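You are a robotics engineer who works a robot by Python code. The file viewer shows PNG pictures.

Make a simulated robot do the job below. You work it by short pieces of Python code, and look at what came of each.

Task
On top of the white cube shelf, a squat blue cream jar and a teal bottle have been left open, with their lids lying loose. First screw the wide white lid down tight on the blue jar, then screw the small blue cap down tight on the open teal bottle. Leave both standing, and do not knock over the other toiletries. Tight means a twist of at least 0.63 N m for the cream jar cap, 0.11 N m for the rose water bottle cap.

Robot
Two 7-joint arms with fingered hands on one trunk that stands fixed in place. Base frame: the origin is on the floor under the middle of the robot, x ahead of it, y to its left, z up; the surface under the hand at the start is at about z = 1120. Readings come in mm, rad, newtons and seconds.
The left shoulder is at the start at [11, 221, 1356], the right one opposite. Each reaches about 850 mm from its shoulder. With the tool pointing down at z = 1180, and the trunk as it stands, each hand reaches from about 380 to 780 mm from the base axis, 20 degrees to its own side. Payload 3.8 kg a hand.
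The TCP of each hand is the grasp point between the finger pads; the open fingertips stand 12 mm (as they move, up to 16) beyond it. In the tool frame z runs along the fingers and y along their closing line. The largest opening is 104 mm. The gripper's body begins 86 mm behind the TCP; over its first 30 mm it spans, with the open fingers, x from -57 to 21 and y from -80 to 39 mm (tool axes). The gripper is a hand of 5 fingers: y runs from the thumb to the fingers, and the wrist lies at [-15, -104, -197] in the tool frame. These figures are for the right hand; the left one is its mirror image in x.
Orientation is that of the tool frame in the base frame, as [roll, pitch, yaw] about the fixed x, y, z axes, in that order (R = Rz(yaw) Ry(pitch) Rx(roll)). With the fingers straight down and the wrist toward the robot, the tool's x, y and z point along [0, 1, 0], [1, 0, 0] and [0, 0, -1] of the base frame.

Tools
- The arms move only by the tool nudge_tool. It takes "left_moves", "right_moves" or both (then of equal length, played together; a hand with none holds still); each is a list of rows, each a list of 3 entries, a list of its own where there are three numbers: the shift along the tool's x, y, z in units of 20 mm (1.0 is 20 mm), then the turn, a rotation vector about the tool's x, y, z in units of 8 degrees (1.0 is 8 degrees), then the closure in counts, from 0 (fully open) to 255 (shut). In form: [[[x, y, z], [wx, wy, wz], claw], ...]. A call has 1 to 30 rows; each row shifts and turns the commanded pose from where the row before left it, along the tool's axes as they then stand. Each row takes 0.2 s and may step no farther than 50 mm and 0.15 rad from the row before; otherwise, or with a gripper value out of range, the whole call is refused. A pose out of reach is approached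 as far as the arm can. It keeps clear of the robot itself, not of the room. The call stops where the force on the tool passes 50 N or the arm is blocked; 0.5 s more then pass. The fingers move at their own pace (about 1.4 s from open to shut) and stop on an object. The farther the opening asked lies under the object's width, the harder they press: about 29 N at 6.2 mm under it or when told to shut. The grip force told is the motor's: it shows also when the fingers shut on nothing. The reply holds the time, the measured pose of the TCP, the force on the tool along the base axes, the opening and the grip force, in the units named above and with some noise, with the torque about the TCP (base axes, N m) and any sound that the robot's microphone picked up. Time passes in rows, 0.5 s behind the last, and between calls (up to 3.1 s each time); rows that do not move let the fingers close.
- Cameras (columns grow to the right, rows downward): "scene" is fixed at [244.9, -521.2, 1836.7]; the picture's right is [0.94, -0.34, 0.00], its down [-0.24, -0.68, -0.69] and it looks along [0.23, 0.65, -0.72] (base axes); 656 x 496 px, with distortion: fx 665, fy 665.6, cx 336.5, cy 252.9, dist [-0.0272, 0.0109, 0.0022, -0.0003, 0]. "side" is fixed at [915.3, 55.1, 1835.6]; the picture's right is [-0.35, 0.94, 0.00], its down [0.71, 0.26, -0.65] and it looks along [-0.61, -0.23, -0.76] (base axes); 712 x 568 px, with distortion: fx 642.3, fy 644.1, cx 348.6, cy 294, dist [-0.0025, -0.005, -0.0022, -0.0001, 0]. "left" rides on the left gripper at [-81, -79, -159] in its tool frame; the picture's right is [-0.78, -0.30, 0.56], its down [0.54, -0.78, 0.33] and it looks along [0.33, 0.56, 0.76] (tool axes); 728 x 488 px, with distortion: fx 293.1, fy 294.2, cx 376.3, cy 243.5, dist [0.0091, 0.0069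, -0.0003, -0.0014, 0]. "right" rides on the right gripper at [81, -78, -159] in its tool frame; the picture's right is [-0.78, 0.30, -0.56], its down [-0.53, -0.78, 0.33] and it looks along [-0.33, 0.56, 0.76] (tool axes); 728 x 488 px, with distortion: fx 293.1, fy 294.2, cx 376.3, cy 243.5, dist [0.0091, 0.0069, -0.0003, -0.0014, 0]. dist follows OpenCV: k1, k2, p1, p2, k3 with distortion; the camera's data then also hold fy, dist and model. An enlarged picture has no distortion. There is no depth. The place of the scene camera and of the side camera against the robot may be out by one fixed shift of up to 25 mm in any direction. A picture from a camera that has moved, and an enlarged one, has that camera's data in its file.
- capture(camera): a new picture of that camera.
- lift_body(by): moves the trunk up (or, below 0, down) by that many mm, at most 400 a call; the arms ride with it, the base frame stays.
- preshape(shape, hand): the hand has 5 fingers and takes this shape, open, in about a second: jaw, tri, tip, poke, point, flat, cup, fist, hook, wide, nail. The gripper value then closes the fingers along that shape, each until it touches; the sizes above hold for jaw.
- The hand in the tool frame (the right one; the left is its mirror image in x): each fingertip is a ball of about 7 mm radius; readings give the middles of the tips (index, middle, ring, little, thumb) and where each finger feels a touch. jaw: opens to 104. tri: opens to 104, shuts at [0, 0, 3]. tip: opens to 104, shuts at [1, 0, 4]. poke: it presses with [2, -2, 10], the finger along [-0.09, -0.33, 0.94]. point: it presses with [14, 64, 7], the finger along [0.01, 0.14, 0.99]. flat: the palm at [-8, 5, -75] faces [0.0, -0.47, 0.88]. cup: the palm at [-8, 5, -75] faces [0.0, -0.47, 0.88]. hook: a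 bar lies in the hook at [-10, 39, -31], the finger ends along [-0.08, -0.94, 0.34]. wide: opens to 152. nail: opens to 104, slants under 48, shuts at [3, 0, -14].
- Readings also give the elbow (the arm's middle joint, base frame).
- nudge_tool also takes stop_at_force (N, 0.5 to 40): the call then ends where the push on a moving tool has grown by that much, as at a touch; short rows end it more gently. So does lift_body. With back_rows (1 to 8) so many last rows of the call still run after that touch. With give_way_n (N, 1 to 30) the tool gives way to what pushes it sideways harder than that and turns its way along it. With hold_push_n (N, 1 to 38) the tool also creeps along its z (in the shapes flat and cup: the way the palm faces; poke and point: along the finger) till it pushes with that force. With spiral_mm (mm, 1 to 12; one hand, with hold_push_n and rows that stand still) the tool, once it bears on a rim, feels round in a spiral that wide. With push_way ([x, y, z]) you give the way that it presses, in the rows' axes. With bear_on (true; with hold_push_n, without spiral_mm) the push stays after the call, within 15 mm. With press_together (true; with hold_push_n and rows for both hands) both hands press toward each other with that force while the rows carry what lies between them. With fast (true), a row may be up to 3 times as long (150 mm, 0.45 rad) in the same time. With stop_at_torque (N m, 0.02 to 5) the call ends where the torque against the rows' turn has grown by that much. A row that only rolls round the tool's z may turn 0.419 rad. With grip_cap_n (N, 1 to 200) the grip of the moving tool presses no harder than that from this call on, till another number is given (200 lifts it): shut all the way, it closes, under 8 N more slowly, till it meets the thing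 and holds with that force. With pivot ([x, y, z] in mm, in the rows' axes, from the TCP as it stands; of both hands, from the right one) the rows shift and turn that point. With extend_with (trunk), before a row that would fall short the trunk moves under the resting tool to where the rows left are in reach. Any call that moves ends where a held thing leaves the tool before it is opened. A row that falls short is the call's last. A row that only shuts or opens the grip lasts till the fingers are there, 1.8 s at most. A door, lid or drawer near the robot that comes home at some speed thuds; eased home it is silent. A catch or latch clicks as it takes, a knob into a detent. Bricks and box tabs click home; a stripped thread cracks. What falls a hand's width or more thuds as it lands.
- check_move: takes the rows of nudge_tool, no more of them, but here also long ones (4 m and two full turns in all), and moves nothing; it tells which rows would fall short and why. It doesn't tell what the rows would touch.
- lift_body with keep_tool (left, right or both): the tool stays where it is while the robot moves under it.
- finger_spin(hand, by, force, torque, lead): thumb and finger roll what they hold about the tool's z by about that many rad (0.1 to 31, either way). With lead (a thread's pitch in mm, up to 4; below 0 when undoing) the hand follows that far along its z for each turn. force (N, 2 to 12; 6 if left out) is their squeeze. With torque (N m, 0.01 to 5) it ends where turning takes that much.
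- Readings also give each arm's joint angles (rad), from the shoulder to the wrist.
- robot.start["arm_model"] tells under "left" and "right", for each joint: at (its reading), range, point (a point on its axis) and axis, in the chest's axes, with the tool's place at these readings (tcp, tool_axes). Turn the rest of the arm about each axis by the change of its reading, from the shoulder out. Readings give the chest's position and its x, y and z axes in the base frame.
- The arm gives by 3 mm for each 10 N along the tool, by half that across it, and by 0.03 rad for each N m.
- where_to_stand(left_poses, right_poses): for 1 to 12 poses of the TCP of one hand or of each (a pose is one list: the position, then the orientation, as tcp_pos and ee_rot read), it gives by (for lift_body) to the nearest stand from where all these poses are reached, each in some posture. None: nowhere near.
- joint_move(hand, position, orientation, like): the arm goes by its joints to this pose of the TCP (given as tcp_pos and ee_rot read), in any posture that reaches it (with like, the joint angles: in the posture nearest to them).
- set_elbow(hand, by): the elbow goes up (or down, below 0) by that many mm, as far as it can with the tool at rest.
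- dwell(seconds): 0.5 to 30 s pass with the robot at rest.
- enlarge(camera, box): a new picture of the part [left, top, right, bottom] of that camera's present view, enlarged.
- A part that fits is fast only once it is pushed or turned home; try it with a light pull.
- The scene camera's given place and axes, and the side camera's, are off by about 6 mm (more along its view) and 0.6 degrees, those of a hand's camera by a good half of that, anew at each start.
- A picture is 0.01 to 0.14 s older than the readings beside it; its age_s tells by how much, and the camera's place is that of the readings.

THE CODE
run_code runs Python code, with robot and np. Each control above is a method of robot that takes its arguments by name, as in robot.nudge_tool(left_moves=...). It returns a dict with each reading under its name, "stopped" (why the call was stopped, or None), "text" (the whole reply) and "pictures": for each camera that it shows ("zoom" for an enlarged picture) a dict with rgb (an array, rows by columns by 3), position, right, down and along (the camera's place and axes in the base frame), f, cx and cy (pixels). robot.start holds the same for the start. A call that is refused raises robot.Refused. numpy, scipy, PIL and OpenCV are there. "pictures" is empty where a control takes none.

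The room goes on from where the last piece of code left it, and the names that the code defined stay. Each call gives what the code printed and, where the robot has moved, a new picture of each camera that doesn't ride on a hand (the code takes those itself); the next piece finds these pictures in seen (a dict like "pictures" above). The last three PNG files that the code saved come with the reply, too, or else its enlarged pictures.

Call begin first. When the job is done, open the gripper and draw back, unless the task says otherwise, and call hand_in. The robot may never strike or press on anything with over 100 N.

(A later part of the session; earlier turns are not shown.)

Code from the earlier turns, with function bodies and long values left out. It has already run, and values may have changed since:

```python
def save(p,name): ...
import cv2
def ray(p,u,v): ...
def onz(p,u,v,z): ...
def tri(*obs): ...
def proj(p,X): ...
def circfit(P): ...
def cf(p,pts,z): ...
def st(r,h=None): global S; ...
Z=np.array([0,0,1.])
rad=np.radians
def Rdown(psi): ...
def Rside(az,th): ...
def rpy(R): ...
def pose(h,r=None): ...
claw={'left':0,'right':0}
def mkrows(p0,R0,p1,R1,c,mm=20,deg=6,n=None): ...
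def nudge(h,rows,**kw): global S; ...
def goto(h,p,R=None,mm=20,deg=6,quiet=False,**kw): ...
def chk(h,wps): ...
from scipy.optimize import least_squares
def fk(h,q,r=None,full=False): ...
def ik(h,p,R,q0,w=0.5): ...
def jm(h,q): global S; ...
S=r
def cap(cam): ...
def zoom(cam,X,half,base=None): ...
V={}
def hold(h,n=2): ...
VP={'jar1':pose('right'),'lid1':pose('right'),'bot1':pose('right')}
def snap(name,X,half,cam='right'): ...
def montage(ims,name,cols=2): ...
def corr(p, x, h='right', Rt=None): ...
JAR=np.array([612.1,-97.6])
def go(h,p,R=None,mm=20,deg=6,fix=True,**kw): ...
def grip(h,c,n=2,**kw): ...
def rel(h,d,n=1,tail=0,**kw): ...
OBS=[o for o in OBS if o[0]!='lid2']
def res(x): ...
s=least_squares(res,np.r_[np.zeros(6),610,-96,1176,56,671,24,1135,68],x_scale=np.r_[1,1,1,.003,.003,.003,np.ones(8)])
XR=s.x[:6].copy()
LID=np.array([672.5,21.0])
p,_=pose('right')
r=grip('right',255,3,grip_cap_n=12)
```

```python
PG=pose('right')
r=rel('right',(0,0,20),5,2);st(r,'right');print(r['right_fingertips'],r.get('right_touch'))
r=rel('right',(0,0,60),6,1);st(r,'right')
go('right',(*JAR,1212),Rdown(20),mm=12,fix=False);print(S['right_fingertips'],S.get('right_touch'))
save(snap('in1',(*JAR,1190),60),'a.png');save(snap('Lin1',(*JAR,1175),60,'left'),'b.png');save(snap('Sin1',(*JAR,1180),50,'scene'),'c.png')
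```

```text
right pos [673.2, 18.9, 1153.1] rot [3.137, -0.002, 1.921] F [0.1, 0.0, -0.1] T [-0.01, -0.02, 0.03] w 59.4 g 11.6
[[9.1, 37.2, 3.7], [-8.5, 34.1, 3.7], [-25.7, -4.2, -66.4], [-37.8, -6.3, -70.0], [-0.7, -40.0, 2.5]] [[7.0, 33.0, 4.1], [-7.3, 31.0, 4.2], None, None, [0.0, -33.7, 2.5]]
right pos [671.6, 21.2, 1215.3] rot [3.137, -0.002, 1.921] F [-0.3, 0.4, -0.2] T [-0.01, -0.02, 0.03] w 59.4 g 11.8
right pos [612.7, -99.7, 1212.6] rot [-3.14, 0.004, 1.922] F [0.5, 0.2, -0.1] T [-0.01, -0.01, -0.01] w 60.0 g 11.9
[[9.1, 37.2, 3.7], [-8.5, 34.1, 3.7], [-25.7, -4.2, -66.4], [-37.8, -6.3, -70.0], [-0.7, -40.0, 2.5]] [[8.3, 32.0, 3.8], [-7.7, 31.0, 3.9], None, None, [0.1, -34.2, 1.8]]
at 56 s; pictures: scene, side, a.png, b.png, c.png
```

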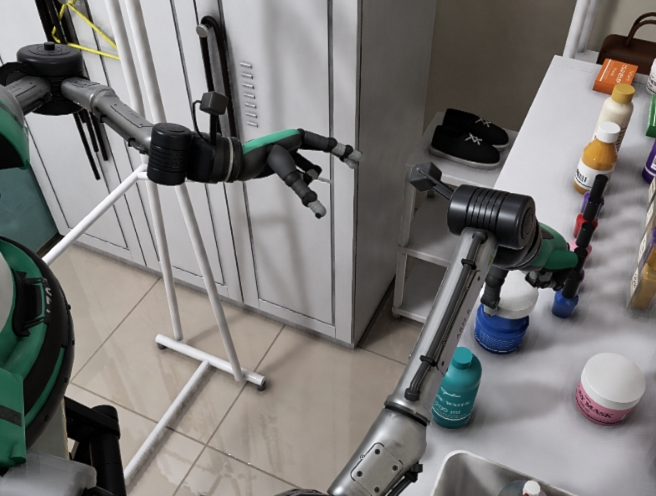

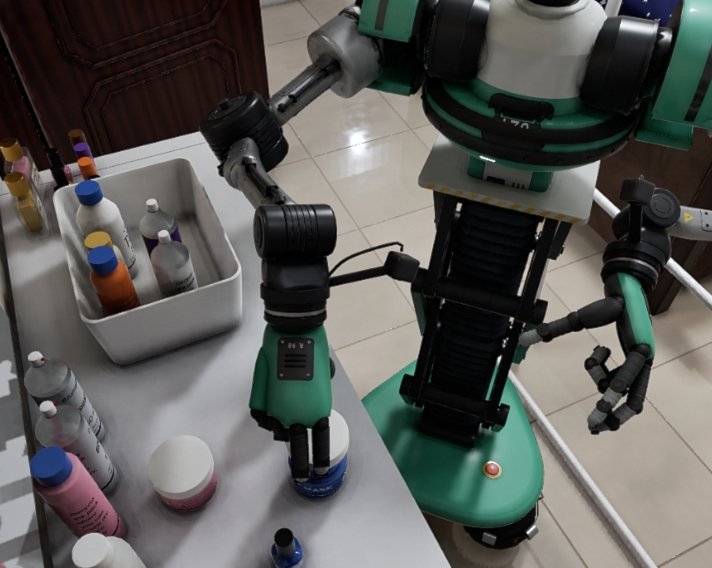

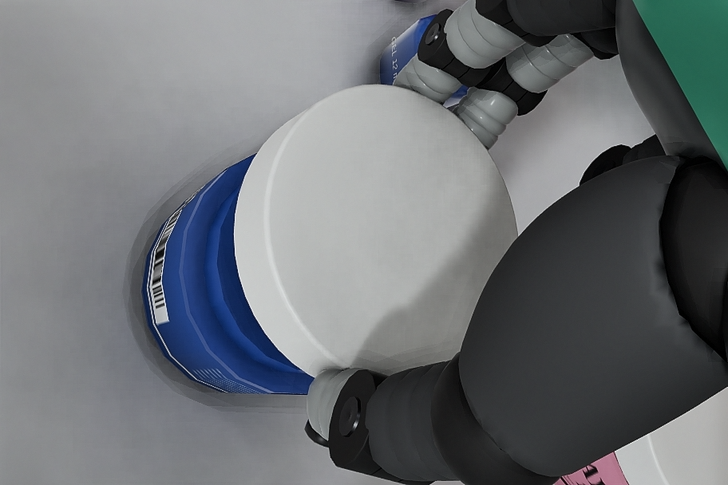

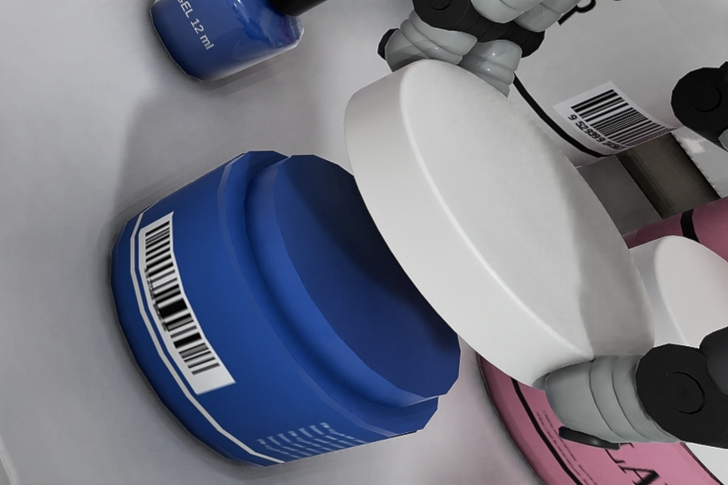

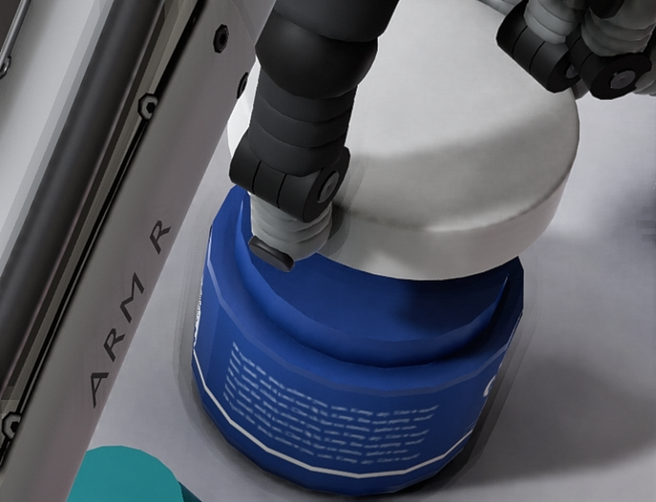

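```python
def circ(c,d,nrm=Z,n=60):
    nrm=np.array(nrm,float)/np.linalg.norm(nrm);a=np.cross(nrm,[0,1,0]);a/=np.linalg.norm(a);b=np.cross(nrm,a)
    t=np.linspace(0,2*np.pi,n,endpoint=False)[:,None];return np.array(c)+d/2*(np.cos(t)*a+np.sin(t)*b)
def overlay(p,circles,col=(255,0,0)):
    im=np.ascontiguousarray(np.asarray(p['rgb']).astype(np.uint8)).copy()
    for C in circles:
        for u,v in proj(p,C): 
            if abs(u)<3000 and abs(v)<3000: cv2.circle(im,(int(round(u)),int(round(v))),1,col,-1)
    return im
def cres(p,pts,c,d,nrm=Z):
    out=[]
    for u,v in pts:
        o,dd=ray(p,u,v);X=o+dd*((np.array(c)-o)@nrm)/(dd@nrm);out.append(np.linalg.norm(X-c)-d/2)
    return out
pR=corr(V['in1'],XR);P,R=VP['in1']
top=[(375,84),(430,95),(480,138),(510,195),(516,230),(330,98),(290,135),(270,190),(272,250),(295,310),(330,355)]
bot=[(234,230),(245,290),(275,345),(300,368),(242,180)]
print('right cam',cf(pR,top,P[2]+0.3),cf(pR,bot,P[2]-13.5),P)
# left camera, shifted so that the jar lies where the right camera puts it
jt=[(382,103),(440,122),(510,190),(560,280),(568,355),(545,380),(490,366),(420,305),(372,215),(358,140)]
print('left sees jar',cf(V['Ljar'],jt,1170.3))
Lt=[(430,59),(405,85),(410,150),(450,230),(510,305),(575,355),(480,78),(570,155),(635,260)]
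Lb=[(345,125),(360,195),(405,270),(460,340),(520,383)]
def f(x):
    p=dict(V['Ljar']);p['position']=p['position']+x[:3]
    return np.r_[cres(p,jt,np.r_[JAR,1170.3],55.2),x[:3]*0.05]
sL=least_squares(f,np.zeros(3));print('shift',sL.x,np.std(sL.fun))
pL=dict(V['Lin1']);pL['position']=pL['position']+sL.x
def f(x):
    n=np.array([x[3],x[4],1]);n/=np.linalg.norm(n);c=x[:3]
    return np.r_[cres(pR,top,c,66.8,n),cres(pR,bot,c-n*x[5],67.2,n),np.array(cres(pL,Lt,c,66.6,n))*.5,np.array(cres(pL,Lb,c-n*x[5],67.2,n))*.5]
s=least_squares(f,np.r_[P,0,0,14]);print(s.x,np.degrees(s.x[3:5]),np.std(s.fun),'in tool',R.T@(s.x[:3]-P))
n=np.array([s.x[3],s.x[4],1]);C=[circ(s.x[:3],67,n),circ(s.x[:3]-n*s.x[5],67,n),circ(np.r_[JAR,1170.3],55.4),circ(np.r_[JAR,1120],66),circ(np.r_[JAR,1158],66)]
montage([overlay(pR,C),overlay(pL,C)],'a.png')
```

```text
right cam (array([611.39 , -96.439]), np.float64(65.29338734849934), np.float64(0.24881055469077495)) (array([612.214, -97.043]), np.float64(70.05256628632361), np.float64(0.07464811915931857)) [ 612.7  -99.7 1212.6]
left sees jar (array([ 609.646, -101.639]), np.float64(57.65427168617162), np.float64(0.486644199132044))
shift [13.541 -6.085 -8.526] 0.4741115761343346
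[ 611.923  -97.049 1211.651    0.       0.011   14.702] [0.016 0.606] 0.5035049545185607 in tool [2.76  0.184 0.938]
at 56 s; pictures: a.png
```

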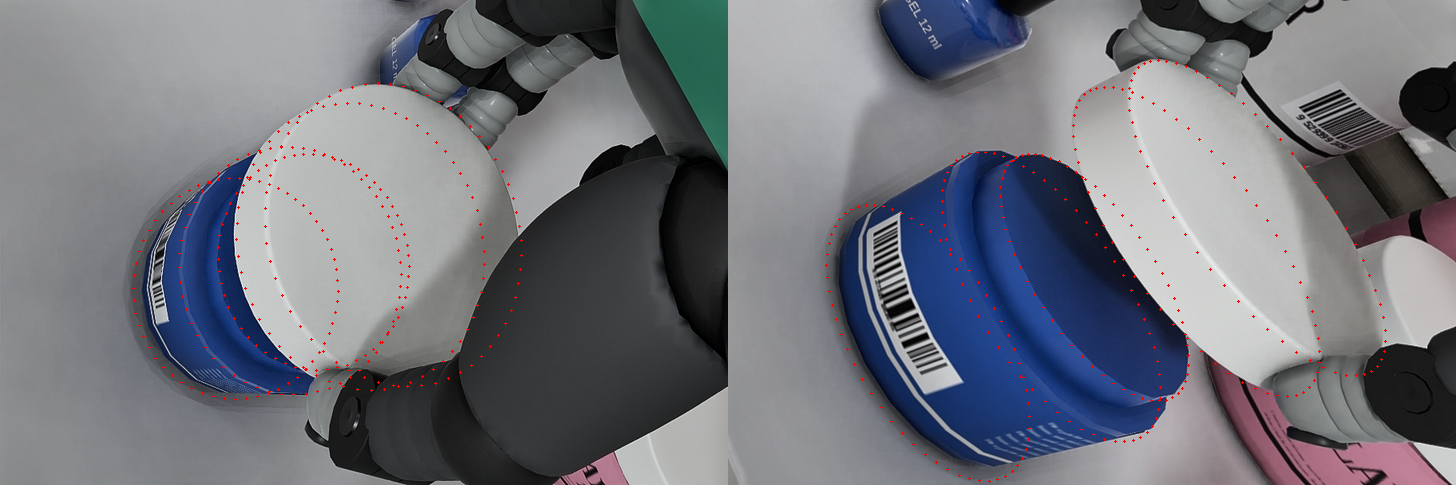

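```python
OFF=np.array([2.4,0.0,0])  # lid centre in the tool frame
def lidc(): 
    p,R=pose('right');return p+R@OFF
r=rel('right',(0,0,-18),4,2);st(r,'right');print(lidc())
e=np.r_[JAR-lidc()[:2],0];print(e)
r=rel('right',e*0.7+np.array([0,0,-3]),3,2);st(r,'right');print(lidc())
save(snap('Lin2',(*JAR,1165),55,'left'),'a.png');save(snap('Sin2',(*JAR,1170),50,'scene'),'b.png');save(snap('Din2',(*JAR,1170),50,'side'),'c.png')
```

```text
right pos [615.3, -99.5, 1192.1] rot [-3.14, 0.004, 1.922] F [-0.4, 0.6, 0.4] T [0.03, 0.0, 0.01] w 60.0 g 12.0
[ 614.474  -97.247 1192.09 ]
[-2.374 -0.353  0.   ]
right pos [613.0, -99.7, 1190.5] rot [-3.14, 0.004, 1.922] F [0.6, -0.2, 0.2] T [-0.03, 0.0, 0.03] w 60.0 g 11.9
[ 612.174  -97.447 1190.49 ]
at 59 s; pictures: scene, side, a.png, b.png, c.png
```

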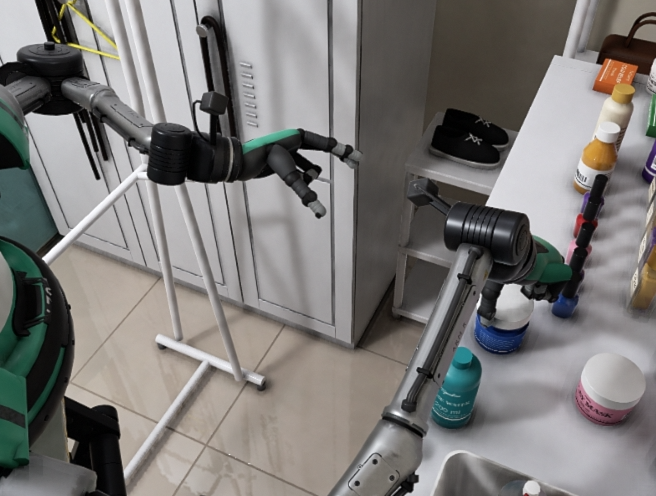

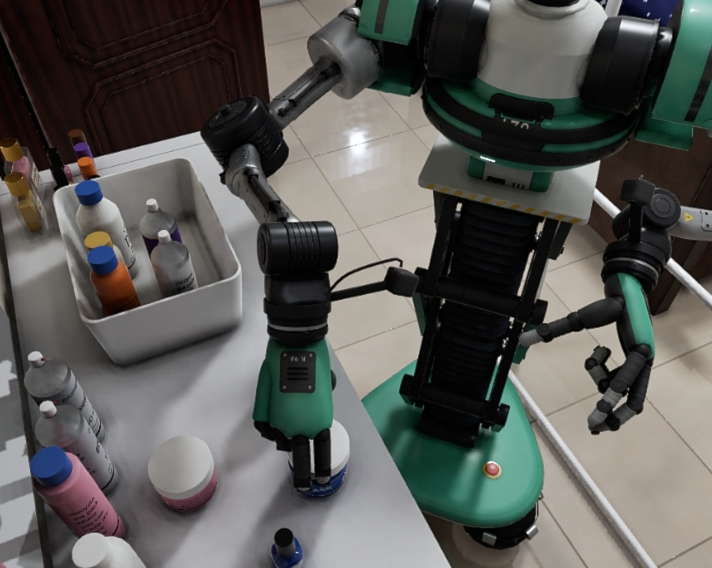

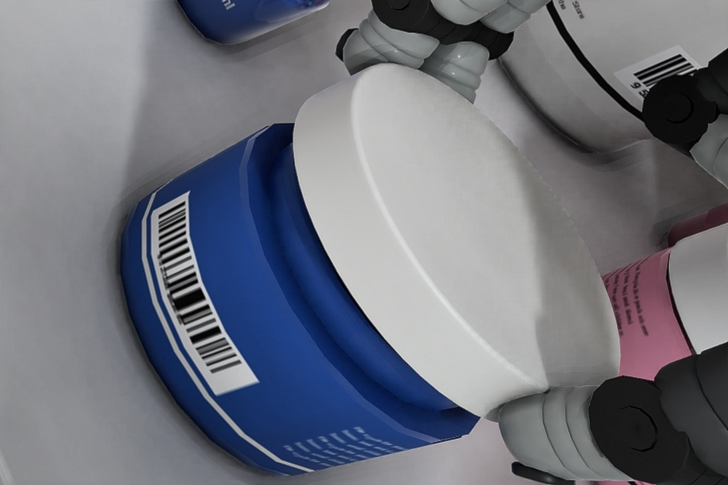

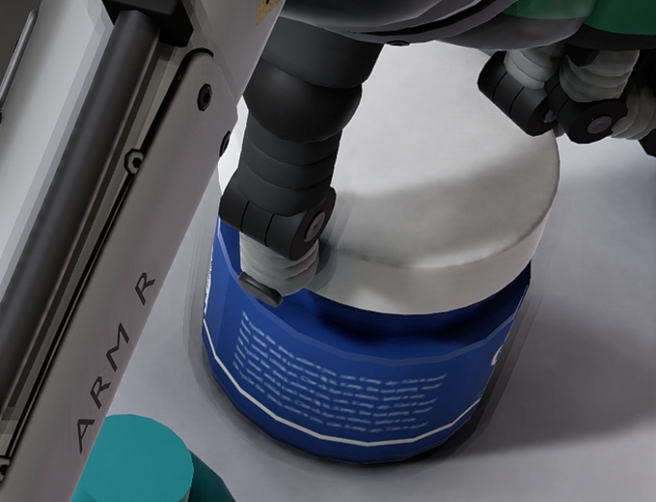

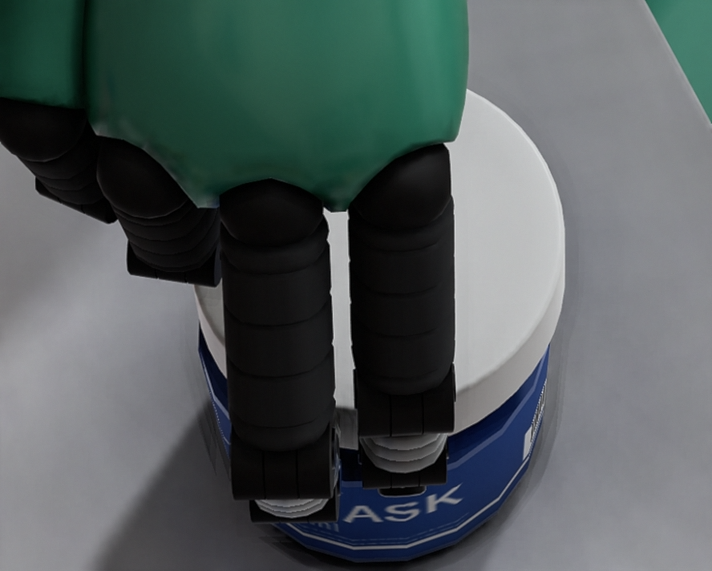

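```python
r=rel('right',(0,0,-16),20,stop_at_force=3);st(r,'right');print(lidc(),r.get('right_touch'));print(r['text'].split('\n')[-3:])
save(snap('Lin3',(*JAR,1165),55,'left'),'a.png');save(snap('Sin3',(*JAR,1170),50,'scene'),'b.png');save(snap('Rin3',(*JAR,1170),55,'right'),'c.png')
```

```text
right pos [611.6, -100.0, 1185.3] rot [3.141, 0.004, 1.922] F [0.3, -0.1, 1.7] T [0.01, -0.06, 0.02] w 59.4 g 12.1
STOPPED stopped in row 10 (right hand): the force on the tool changed by as much as was asked; the commanded pose now lies on the row's line, as far along as the tool got
[ 610.774  -97.747 1185.29 ] [[8.6, 32.0, 4.1], [-6.2, 30.7, 3.9], None, None, [-1.0, -33.7, 2.1]]
['chest position: [-28.5, -0.3, 1357.8]', 'chest axes: [[1.0, 0.0, -0.003], [0.0, 1.0, -0.0001], [0.003, 0.0001, 1.0]]', "stopped in row 10 (right hand): the force on the tool changed by as much as was asked; the commanded pose now lies on the row's line, as far along as the tool got"]
at 61 s; pictures: scene, side, a.png, b.png, c.png
```

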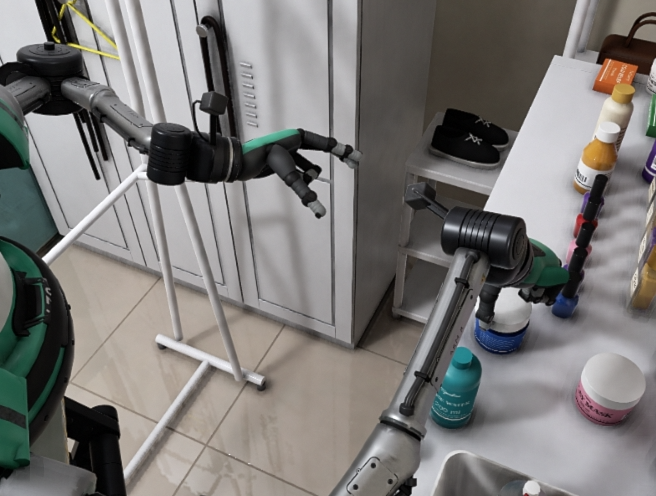

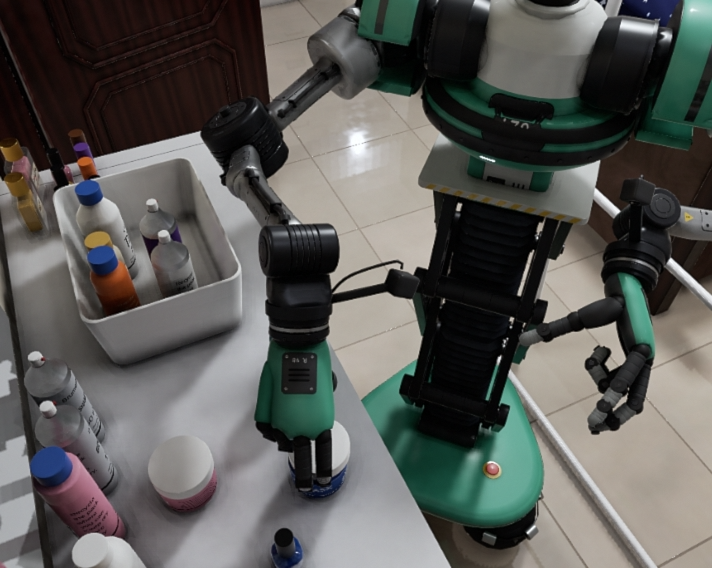

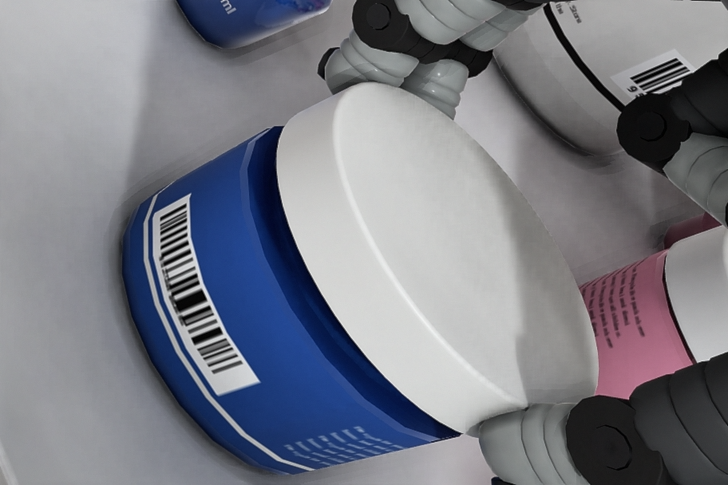

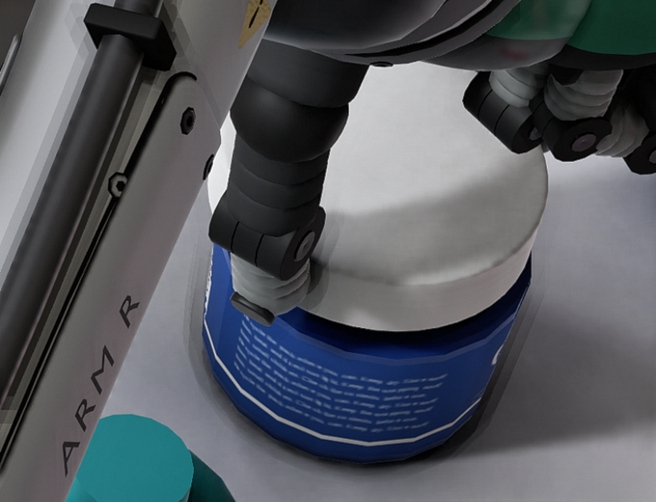

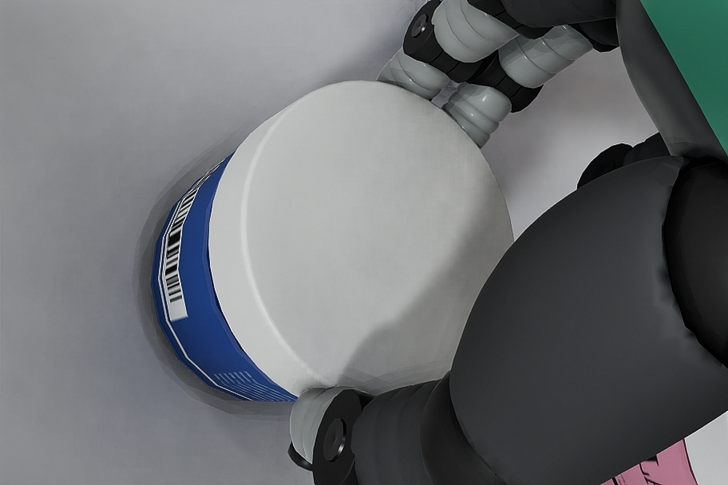

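```python
r=robot.dwell(seconds=1.0);st(r,'right')
r=rel('right',(0,0,2),2,1);st(r,'right');print(lidc())
r=rel('right',(2,0,0),2,2);st(r,'right');print(lidc())
r=rel('right',(0,0,-12),24,stop_at_force=3);st(r,'right');print(lidc(),r.get('right_touch'))
r=robot.dwell(seconds=1.0);st(r,'right')
save(snap('Lin3',(*JAR,1165),55,'left'),'a.png');save(snap('Sin3',(*JAR,1170),50,'scene'),'b.png')
```

```text
right pos [611.9, -99.4, 1185.7] rot [3.141, 0.004, 1.922] F [0.1, -0.5, 2.0] T [0.0, -0.07, 0.02] w 59.5 g 11.7
right pos [612.7, -99.2, 1187.2] rot [-3.14, 0.004, 1.922] F [-0.3, -0.4, -0.1] T [0.04, -0.02, 0.01] w 59.5 g 12.0
[ 611.874  -96.947 1187.19 ]
right pos [612.8, -98.6, 1187.0] rot [-3.14, 0.004, 1.922] F [0.5, -0.3, -0.7] T [-0.03, 0.01, -0.01] w 59.6 g 12.3
[ 611.974  -96.347 1186.99 ]
right pos [613.5, -99.4, 1178.7] rot [3.141, 0.004, 1.922] F [-1.0, -0.5, 1.9] T [0.01, -0.06, 0.04] w 59.5 g 12.1
STOPPED stopped in row 22 (right hand): the force on the tool changed by as much as was asked; the commanded pose now lies on the row's line, as far along as the tool got
[ 612.674  -97.147 1178.69 ] [[8.8, 32.7, 4.2], [-4.3, 29.8, 3.6], None, None, [-0.1, -34.8, 1.9]]
right pos [613.5, -99.3, 1178.7] rot [3.141, 0.004, 1.922] F [-0.1, 0.3, 2.1] T [0.03, -0.08, 0.03] w 59.5 g 11.6
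at 70 s; pictures: scene, side, a.png, b.png
```

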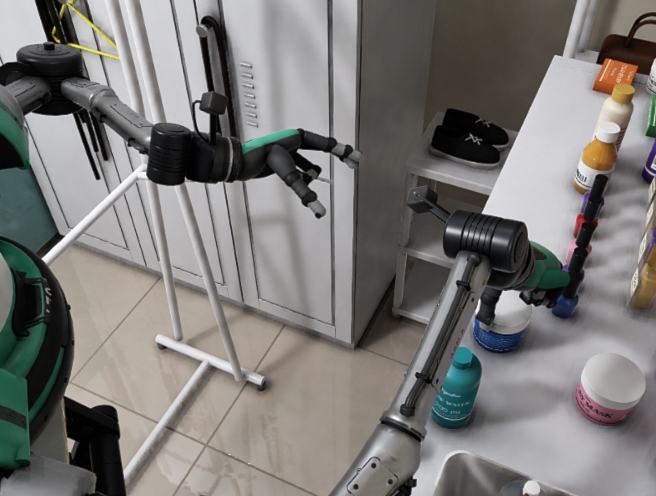

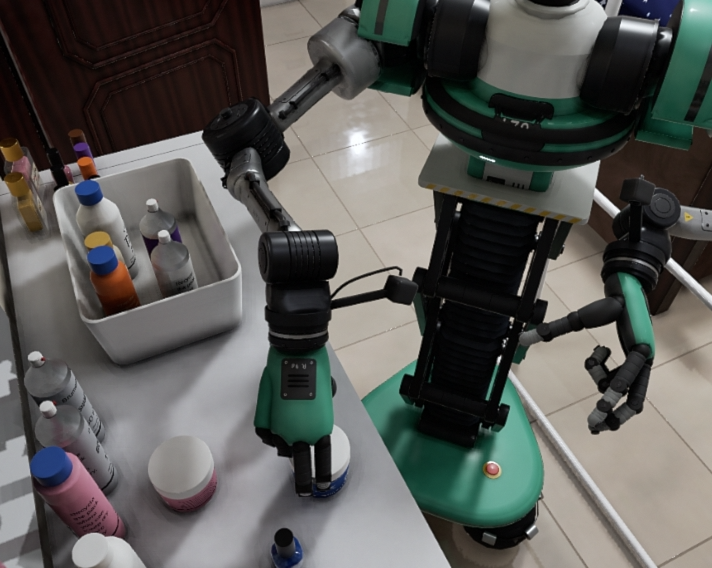

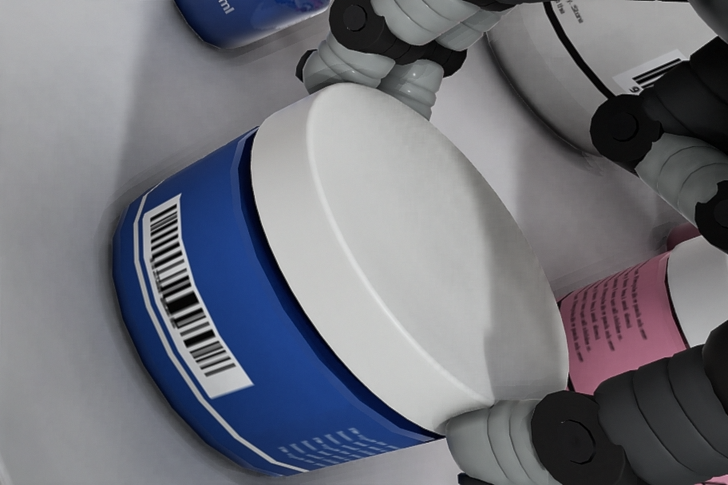

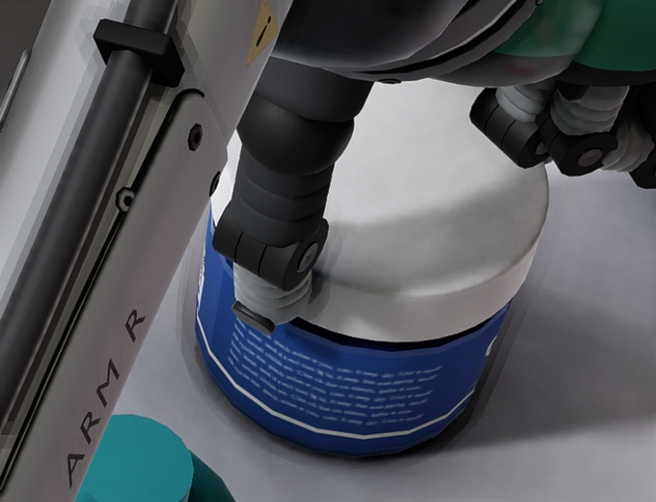

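```python
def psi(h='right'):
    R=pose(h)[1];return np.degrees(np.arctan2(R[1,1],R[0,1]))
def show(r,h='right'):
    print('psi %.1f'%psi(h),'pos',r[h+'_tcp_pos'],'F',r[h+'_ft_force'],'T',r[h+'_ft_torque'],'w',r[h+'_width'],'g',r[h+'_finger_force'],'|',r['stopped'] or '',[l for l in r['text'].split('\n') if ('sound' in l or 'hear' in l or 'click' in l or 'crack' in l)])
def turn(deg,step=4,h='right',tail=0,**kw):
    n=max(1,int(round(abs(deg)/step)))
    r=nudge(h,[[[0,0,0],[0,0,deg/n/8],claw[h]]]*n+[[[0,0,0],[0,0,0],claw[h]]]*tail,**kw);show(r,h);return r
r=grip('right',255,3,grip_cap_n=20);show(r)
r=grip('right',255,8,hold_push_n=6);show(r);print(r['text'].split('\n')[-2:])
for i in range(3):
    r=turn(20,3,hold_push_n=6,pivot=OFF.tolist(),stop_at_torque=0.3)
    if r['stopped']:break
print(r['text'])
save(snap('Lin4',(*JAR,1165),55,'left'),'a.png');save(snap('Sin4',(*JAR,1170),50,'scene'),'b.png')
```

```text
psi 20.1 pos [613.5, -99.2, 1178.6] F [-0.3, -0.4, 2.5] T [-0.01, -0.07, 0.02] w 58.3 g 20.5 |  []
psi 20.0 pos [613.5, -99.0, 1178.2] F [-0.9, 0.7, 4.7] T [0.01, -0.04, -0.05] w 56.9 g 19.5 |  []
['chest position: [-30.1, 0.8, 1356.6]', 'chest axes: [[1.0, 0.0, -0.0023], [0.0, 1.0, -0.0001], [0.0023, 0.0001, 1.0]]']
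psi 0.2 pos [614.1, -96.3, 1178.7] F [0.0, -0.3, 7.0] T [-0.01, -0.14, 0.07] w 56.6 g 20.2 |  []
psi -19.9 pos [613.8, -97.1, 1177.1] F [1.2, 0.5, 4.7] T [-0.01, -0.01, 0.01] w 56.4 g 20.0 |  []
psi -40.0 pos [611.4, -96.8, 1178.4] F [0.6, 0.0, 5.3] T [-0.05, -0.05, 0.04] w 56.4 g 20.1 |  []
t: 78.1
left_tcp_pos: [470.5, 130.2, 1241.6]
left_ee_rot: [-3.132, 1.14, 2.403]
left_ft_force: [-0.5, 0.2, -0.1]
left_ft_torque: [0.01, -0.01, 0.07]
left_width: 102.2
left_finger_force: 0.0
left_shape: tri
left_fingertips: [[-9.0, 58.6, 3.3], [8.7, 59.2, 4.0], [25.2, -6.8, -54.9], [36.5, -7.8, -61.4], [0.0, -60.1, 1.7]]
left_joint angles: [0.866, 1.155, -1.042, 2.477, 0.143, -1.246, 2.609]
left_elbow: [130.1, 477.9, 1275.7]
right_tcp_pos: [611.4, -96.8, 1178.4]
right_ee_rot: [3.134, -0.005, 0.873]
right_ft_force: [0.6, 0.0, 5.3]
right_ft_torque: [-0.05, -0.05, 0.04]
right_width: 56.4
right_finger_force: 20.1
right_shape: tri
right_fingertips: [[9.6, 35.7, 3.5], [-8.0, 34.0, 4.0], [-25.7, -4.2, -66.4], [-37.8, -6.3, -70.0], [-0.5, -40.3, 2.9]]
right_touch: [[9.1, 31.0, 3.9], [-6.5, 30.6, 4.0], -, -, [-0.5, -34.1, 2.7]]
right_joint angles: [1.295, 0.239, -1.073, 1.232, 0.483, -1.792, 1.384]
right_elbow: [296.1, -265.6, 1287.4]
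right joints allow a turn about the tool's z of: [0.698, -2.269]
trunk travel left (down, up): [-427.0, 29.0]
chest position: [-29.7, 0.9, 1356.6]
chest axes: [[1.0, 0.0, -0.0026], [0.0, 1.0, -0.0002], [0.0026, 0.0002, 1.0]]
at 78 s; pictures: scene, side, a.png, b.png
```

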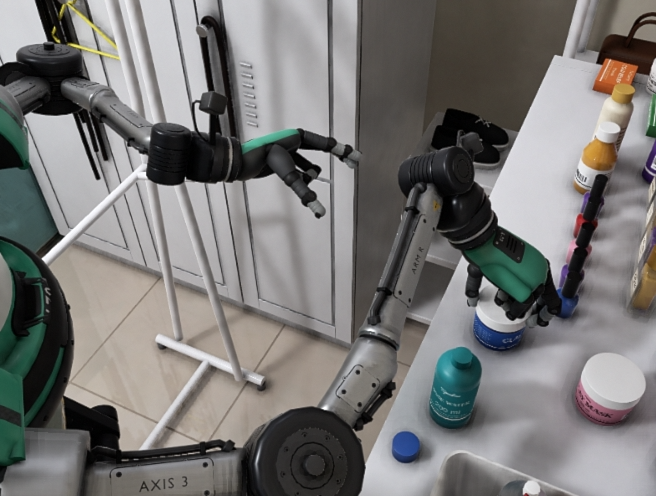

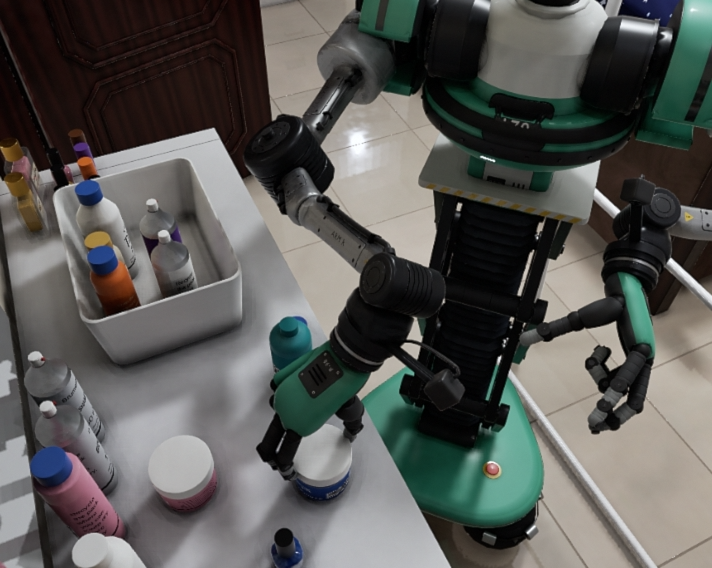

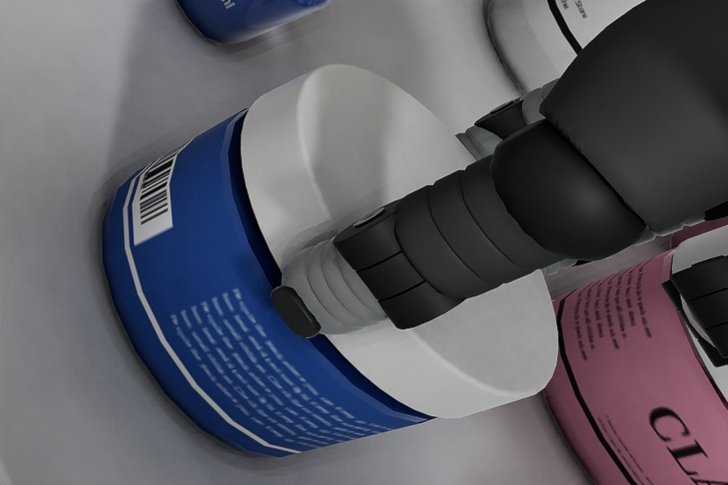

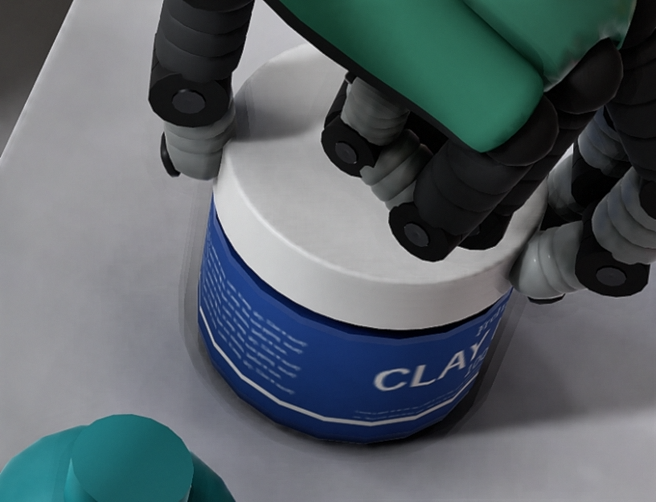

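```python
def handcaps(h,w=66):
    o=(w-66)/2
    ch=[[((9,38+o,4),7),((9,47+o*.85,-14),8),((10,50+o*.55,-37),9.5),((12,28,-78),11),((0,-65,-128),18)],
        [((-8.5,38+o,4),7),((-9,49+o*.85,-14),8),((-9,55+o*.55,-38),9.5),((-9,30,-82),11),((-15,-65,-132),20)],
        [((-26,-5,-60),7),((-27,6,-38),8),((-28,32,-36),9),((-29,28,-80),11),((-25,-65,-130),18)],
        [((-37,-7,-65),7),((-41,4,-46),8),((-45,25,-44),9),((-47,20,-80),11),((-38,-60,-125),18)],
        [((0,-40-o,2.5),7),((0,-46-o*.8,-20),9),((0,-46-o*.5,-55),13),((0,-48,-100),20)],
        [((-15,-75,-142),36),((-15,-104,-197),42)],
        [((86,-86,-170),23),((20,-95,-175),10)]]
    P=[];names=['index','middle','ring','little','thumb','wrist','cam']
    for nm,c in zip(names,ch):
        for (a,ra),(b,rb) in zip(c[:-1],c[1:]):
            for t in np.linspace(0,1,6):
                p=np.array(a)*(1-t)+np.array(b)*t
                if h=='left':p=p*np.array([-1,1,1])
                P.append((*p,ra*(1-t)+rb*t,names.index(nm)))
    return np.array(P),names
def world(h,p,R,w=66):
    P,n=handcaps(h,w);return P[:,:3]@R.T+p,P[:,3],P[:,4].astype(int),n
def clear(A,B):
    D=np.linalg.norm(A[0][:,None]-B[0][None],axis=2)-A[1][:,None]-B[1][None];i,j=np.unravel_index(D.argmin(),D.shape)
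    return round(D.min()),A[3][A[2][i]][:3],B[3][B[2][j]][:3]
def drawhand(p,Wd):
    im=np.ascontiguousarray(np.asarray(p['rgb']).astype(np.uint8)).copy()
    for X,r_ in zip(Wd[0],Wd[1]):
        u,v=proj(p,X)[0];d=(X-p['position'])@p['along']
        if d>20 and abs(u)<3000 and abs(v)<3000:cv2.circle(im,(int(u),int(v)),int(r_*p['f']/d),(255,255,0),1)
    return im
Wr=world('right',*pose('right'))
a=zoom('left',(*JAR,1260),170);b=zoom('side',(*JAR,1270),150);c=zoom('scene',(*JAR,1270),150)
a=dict(a);a['position']=a['position']+np.array([3,3,0])
montage([drawhand(a,Wr),drawhand(b,Wr),drawhand(c,Wr)],'a.png')
JAR=lidc()[:2];print(JAR)
for az in (-35,-50,-70,-90):
  for th,zz in ((30,1147),(25,1151)):
    Wl=world('left',np.r_[JAR-2*np.array([np.cos(rad(az)),np.sin(rad(az))]),zz],Rside(az,th))
    print(az,th,'low',round((Wl[0][:,2]-Wl[1]).min()),'bottle',round((np.linalg.norm(Wl[0][:,:2]-[505,-175],axis=1)-Wl[1]-25)[Wl[0][:,2]-Wl[1]<1240].min()))
    print('   ',[(ps,*clear(world('right',np.r_[JAR,1176],Rdown(ps),76),Wl)) for ps in range(90,-91,-15)])
```

```text
[612.942 -94.961]
-35 30 low 1121 bottle 43
    [(90, -8, 'ind', 'ind'), (75, -5, 'ind', 'ind'), (60, -6, 'ind', 'ind'), (45, -3, 'cam', 'cam'), (30, -1, 'thu', 'thu'), (15, -3, 'thu', 'thu'), (0, -1, 'wri', 'cam'), (-15, 0, 'wri', 'cam'), (-30, 6, 'thu', 'ind'), (-45, 3, 'thu', 'ind'), (-60, -3, 'thu', 'ind'), (-75, -6, 'thu', 'ind'), (-90, -6, 'thu', 'ind')]
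-35 25 low 1120 bottle 44
    [(90, -7, 'mid', 'ind'), (75, -6, 'mid', 'ind'), (60, -8, 'ind', 'ind'), (45, -4, 'ind', 'ind'), (30, -2, 'thu', 'thu'), (15, -3, 'thu', 'thu'), (0, 3, 'thu', 'thu'), (-15, 11, 'wri', 'cam'), (-30, 10, 'thu', 'ind'), (-45, 7, 'thu', 'ind'), (-60, 0, 'thu', 'ind'), (-75, -4, 'thu', 'ind'), (-90, -4, 'thu', 'ind')]
-50 30 low 1121 bottle 55
    [(90, -8, 'mid', 'ind'), (75, -8, 'ind', 'ind'), (60, -5, 'ind', 'ind'), (45, -6, 'ind', 'ind'), (30, -3, 'cam', 'cam'), (15, -1, 'thu', 'thu'), (0, -3, 'thu', 'thu'), (-15, -1, 'wri', 'cam'), (-30, 0, 'wri', 'cam'), (-45, 6, 'thu', 'ind'), (-60, 3, 'thu', 'ind'), (-75, -3, 'thu', 'ind'), (-90, -6, 'thu', 'ind')]
-50 25 low 1120 bottle 55
    [(90, -7, 'mid', 'ind'), (75, -7, 'mid', 'ind'), (60, -6, 'mid', 'ind'), (45, -8, 'ind', 'ind'), (30, -4, 'ind', 'ind'), (15, -2, 'thu', 'thu'), (0, -3, 'thu', 'thu'), (-15, 3, 'thu', 'thu'), (-30, 11, 'wri', 'cam'), (-45, 10, 'thu', 'ind'), (-60, 7, 'thu', 'ind'), (-75, 0, 'thu', 'ind'), (-90, -4, 'thu', 'ind')]
-70 30 low 1121 bottle 65
    [(90, -8, 'mid', 'ind'), (75, -10, 'mid', 'ind'), (60, -8, 'ind', 'ind'), (45, -7, 'ind', 'ind'), (30, -6, 'ind', 'ind'), (15, -4, 'cam', 'cam'), (0, 0, 'thu', 'thu'), (-15, -3, 'thu', 'thu'), (-30, 0, 'thu', 'thu'), (-45, -2, 'wri', 'cam'), (-60, 8, 'wri', 'cam'), (-75, 3, 'thu', 'ind'), (-90, -1, 'thu', 'ind')]
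-70 25 low 1120 bottle 65
    [(90, -6, 'mid', 'ind'), (75, -8, 'mid', 'ind'), (60, -6, 'mid', 'ind'), (45, -7, 'mid', 'ind'), (30, -7, 'ind', 'ind'), (15, -6, 'ind', 'ind'), (0, -1, 'thu', 'thu'), (-15, -4, 'thu', 'thu'), (-30, 0, 'thu', 'thu'), (-45, 8, 'thu', 'thu'), (-60, 12, 'thu', 'ind'), (-75, 7, 'thu', 'ind'), (-90, 1, 'thu', 'ind')]
-90 30 low 1121 bottle 73
    [(90, -3, 'mid', 'ind'), (75, -7, 'mid', 'ind'), (60, -10, 'mid', 'ind'), (45, -8, 'ind', 'ind'), (30, -7, 'ind', 'ind'), (15, -6, 'ind', 'ind'), (0, -5, 'ind', 'ind'), (-15, 0, 'ind', 'ind'), (-30, -3, 'thu', 'thu'), (-45, -2, 'thu', 'thu'), (-60, -2, 'wri', 'cam'), (-75, 4, 'wri', 'cam'), (-90, 4, 'thu', 'ind')]
-90 25 low 1120 bottle 73
    [(90, 2, 'mid', 'ind'), (75, -4, 'mid', 'ind'), (60, -8, 'mid', 'ind'), (45, -6, 'mid', 'ind'), (30, -7, 'mid', 'ind'), (15, -7, 'ind', 'ind'), (0, -7, 'ind', 'ind'), (-15, -3, 'ind', 'ind'), (-30, -3, 'thu', 'thu'), (-45, -2, 'thu', 'thu'), (-60, 5, 'thu', 'thu'), (-75, 13, 'wri', 'cam'), (-90, 8, 'thu', 'ind')]
at 78 s; pictures: a.png
```

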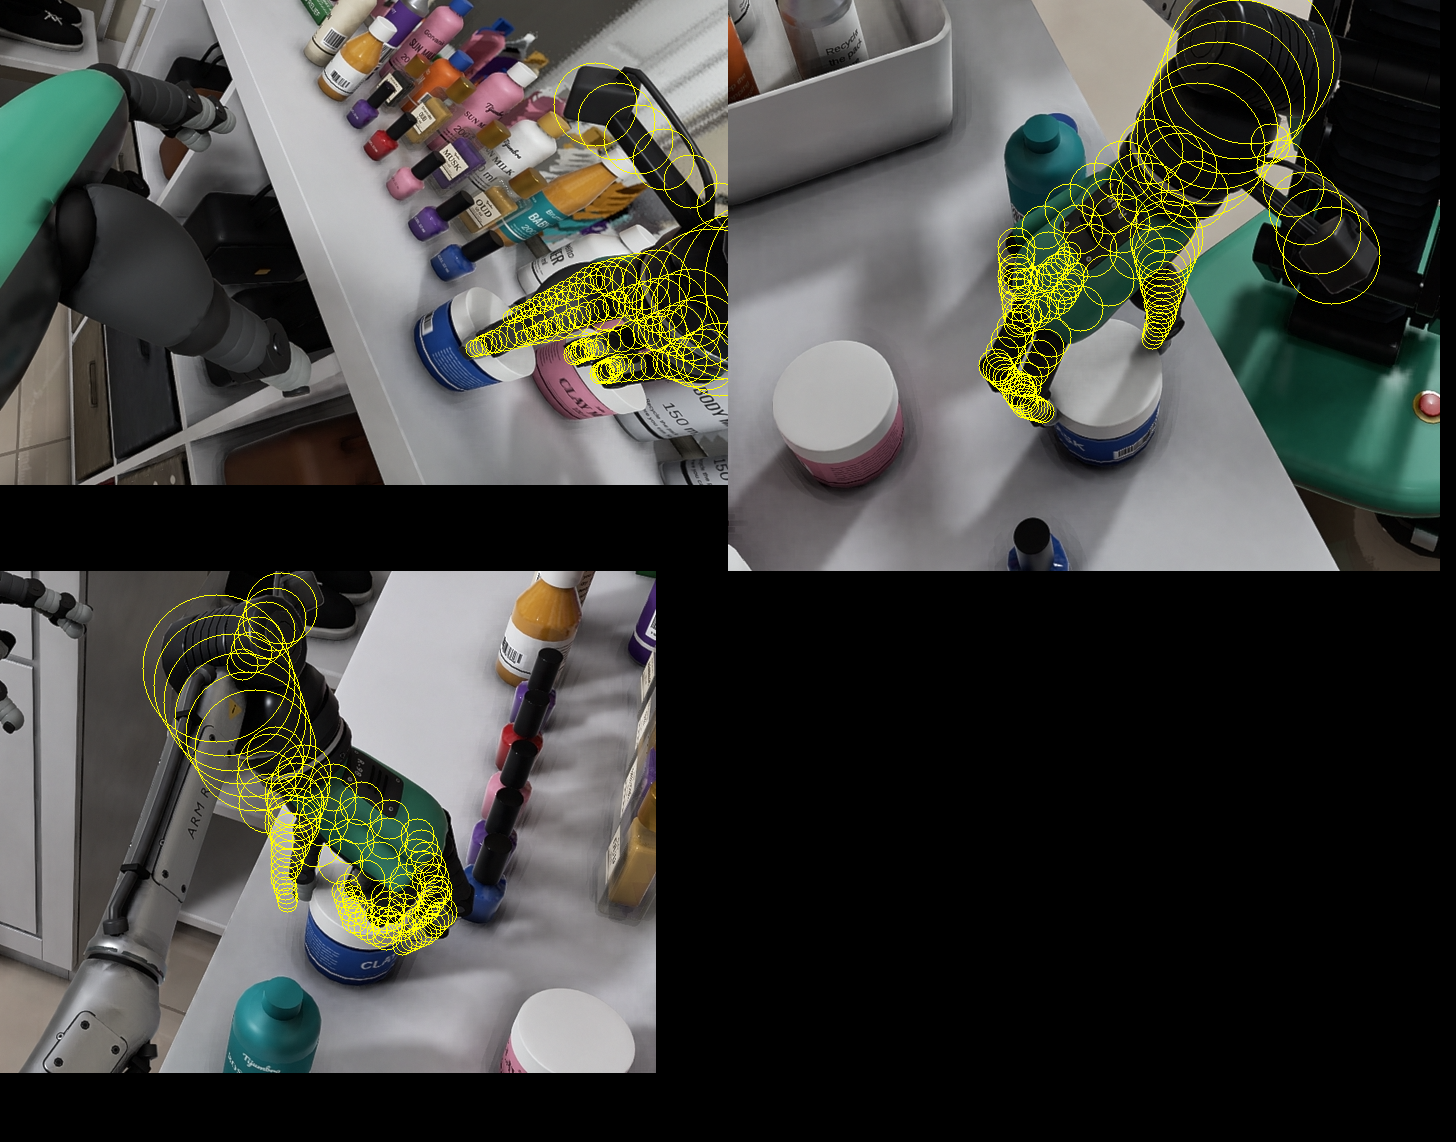

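```python
r=rel('right',(0,0,1),1,1);show(r)
r=grip('right',55,3);show(r)
r=rel('right',(0,0,30),5,0);r=rel('right',(0,0,60),4,2);show(r)
snap('jar7',(*JAR,1165),55)
r=robot.preshape(shape='tip',hand='left');S=r;print(r['left_fingertips'])
r=grip('left',92,2);print(r['left_width'],r['left_fingertips'])
montage([V['jar7'],snap('Lin5',(*JAR,1155),55,'left'),zoom('side',pose('left')[0]+[-30,20,20],90),zoom('scene',pose('left')[0]+[-30,20,20],90)],'a.png')
r=grip('left',30,2);print(r['left_width'],r['left_fingertips'])
```

```text
psi -40.0 pos [611.3, -96.8, 1178.6] F [1.1, 1.2, 3.0] T [-0.04, -0.06, -0.02] w 56.4 g 19.8 |  []
psi -40.0 pos [611.5, -96.8, 1178.3] F [0.1, 0.0, -0.2] T [0.01, 0.01, 0.0] w 82.4 g 0.1 |  []
psi -40.1 pos [612.0, -96.0, 1264.6] F [0.2, 0.1, 0.0] T [0.01, 0.01, 0.02] w 82.4 g 0.0 |  []
[[-0.6, 56.9, 2.4], [9.2, -2.8, -45.2], [25.2, -6.8, -54.9], [36.5, -7.8, -61.4], [0.8, -58.7, 1.9]]
65.5 [[-0.1, 40.2, 4.1], [9.3, -4.2, -47.1], [25.2, -6.8, -54.9], [36.3, -7.6, -61.9], [-0.1, -41.2, 2.8]]
91.7 [[-0.2, 52.5, 4.4], [9.3, -4.2, -47.1], [25.2, -6.8, -54.9], [36.3, -7.6, -61.9], [0.1, -53.9, 3.6]]
at 87 s; pictures: scene, side, a.png
```

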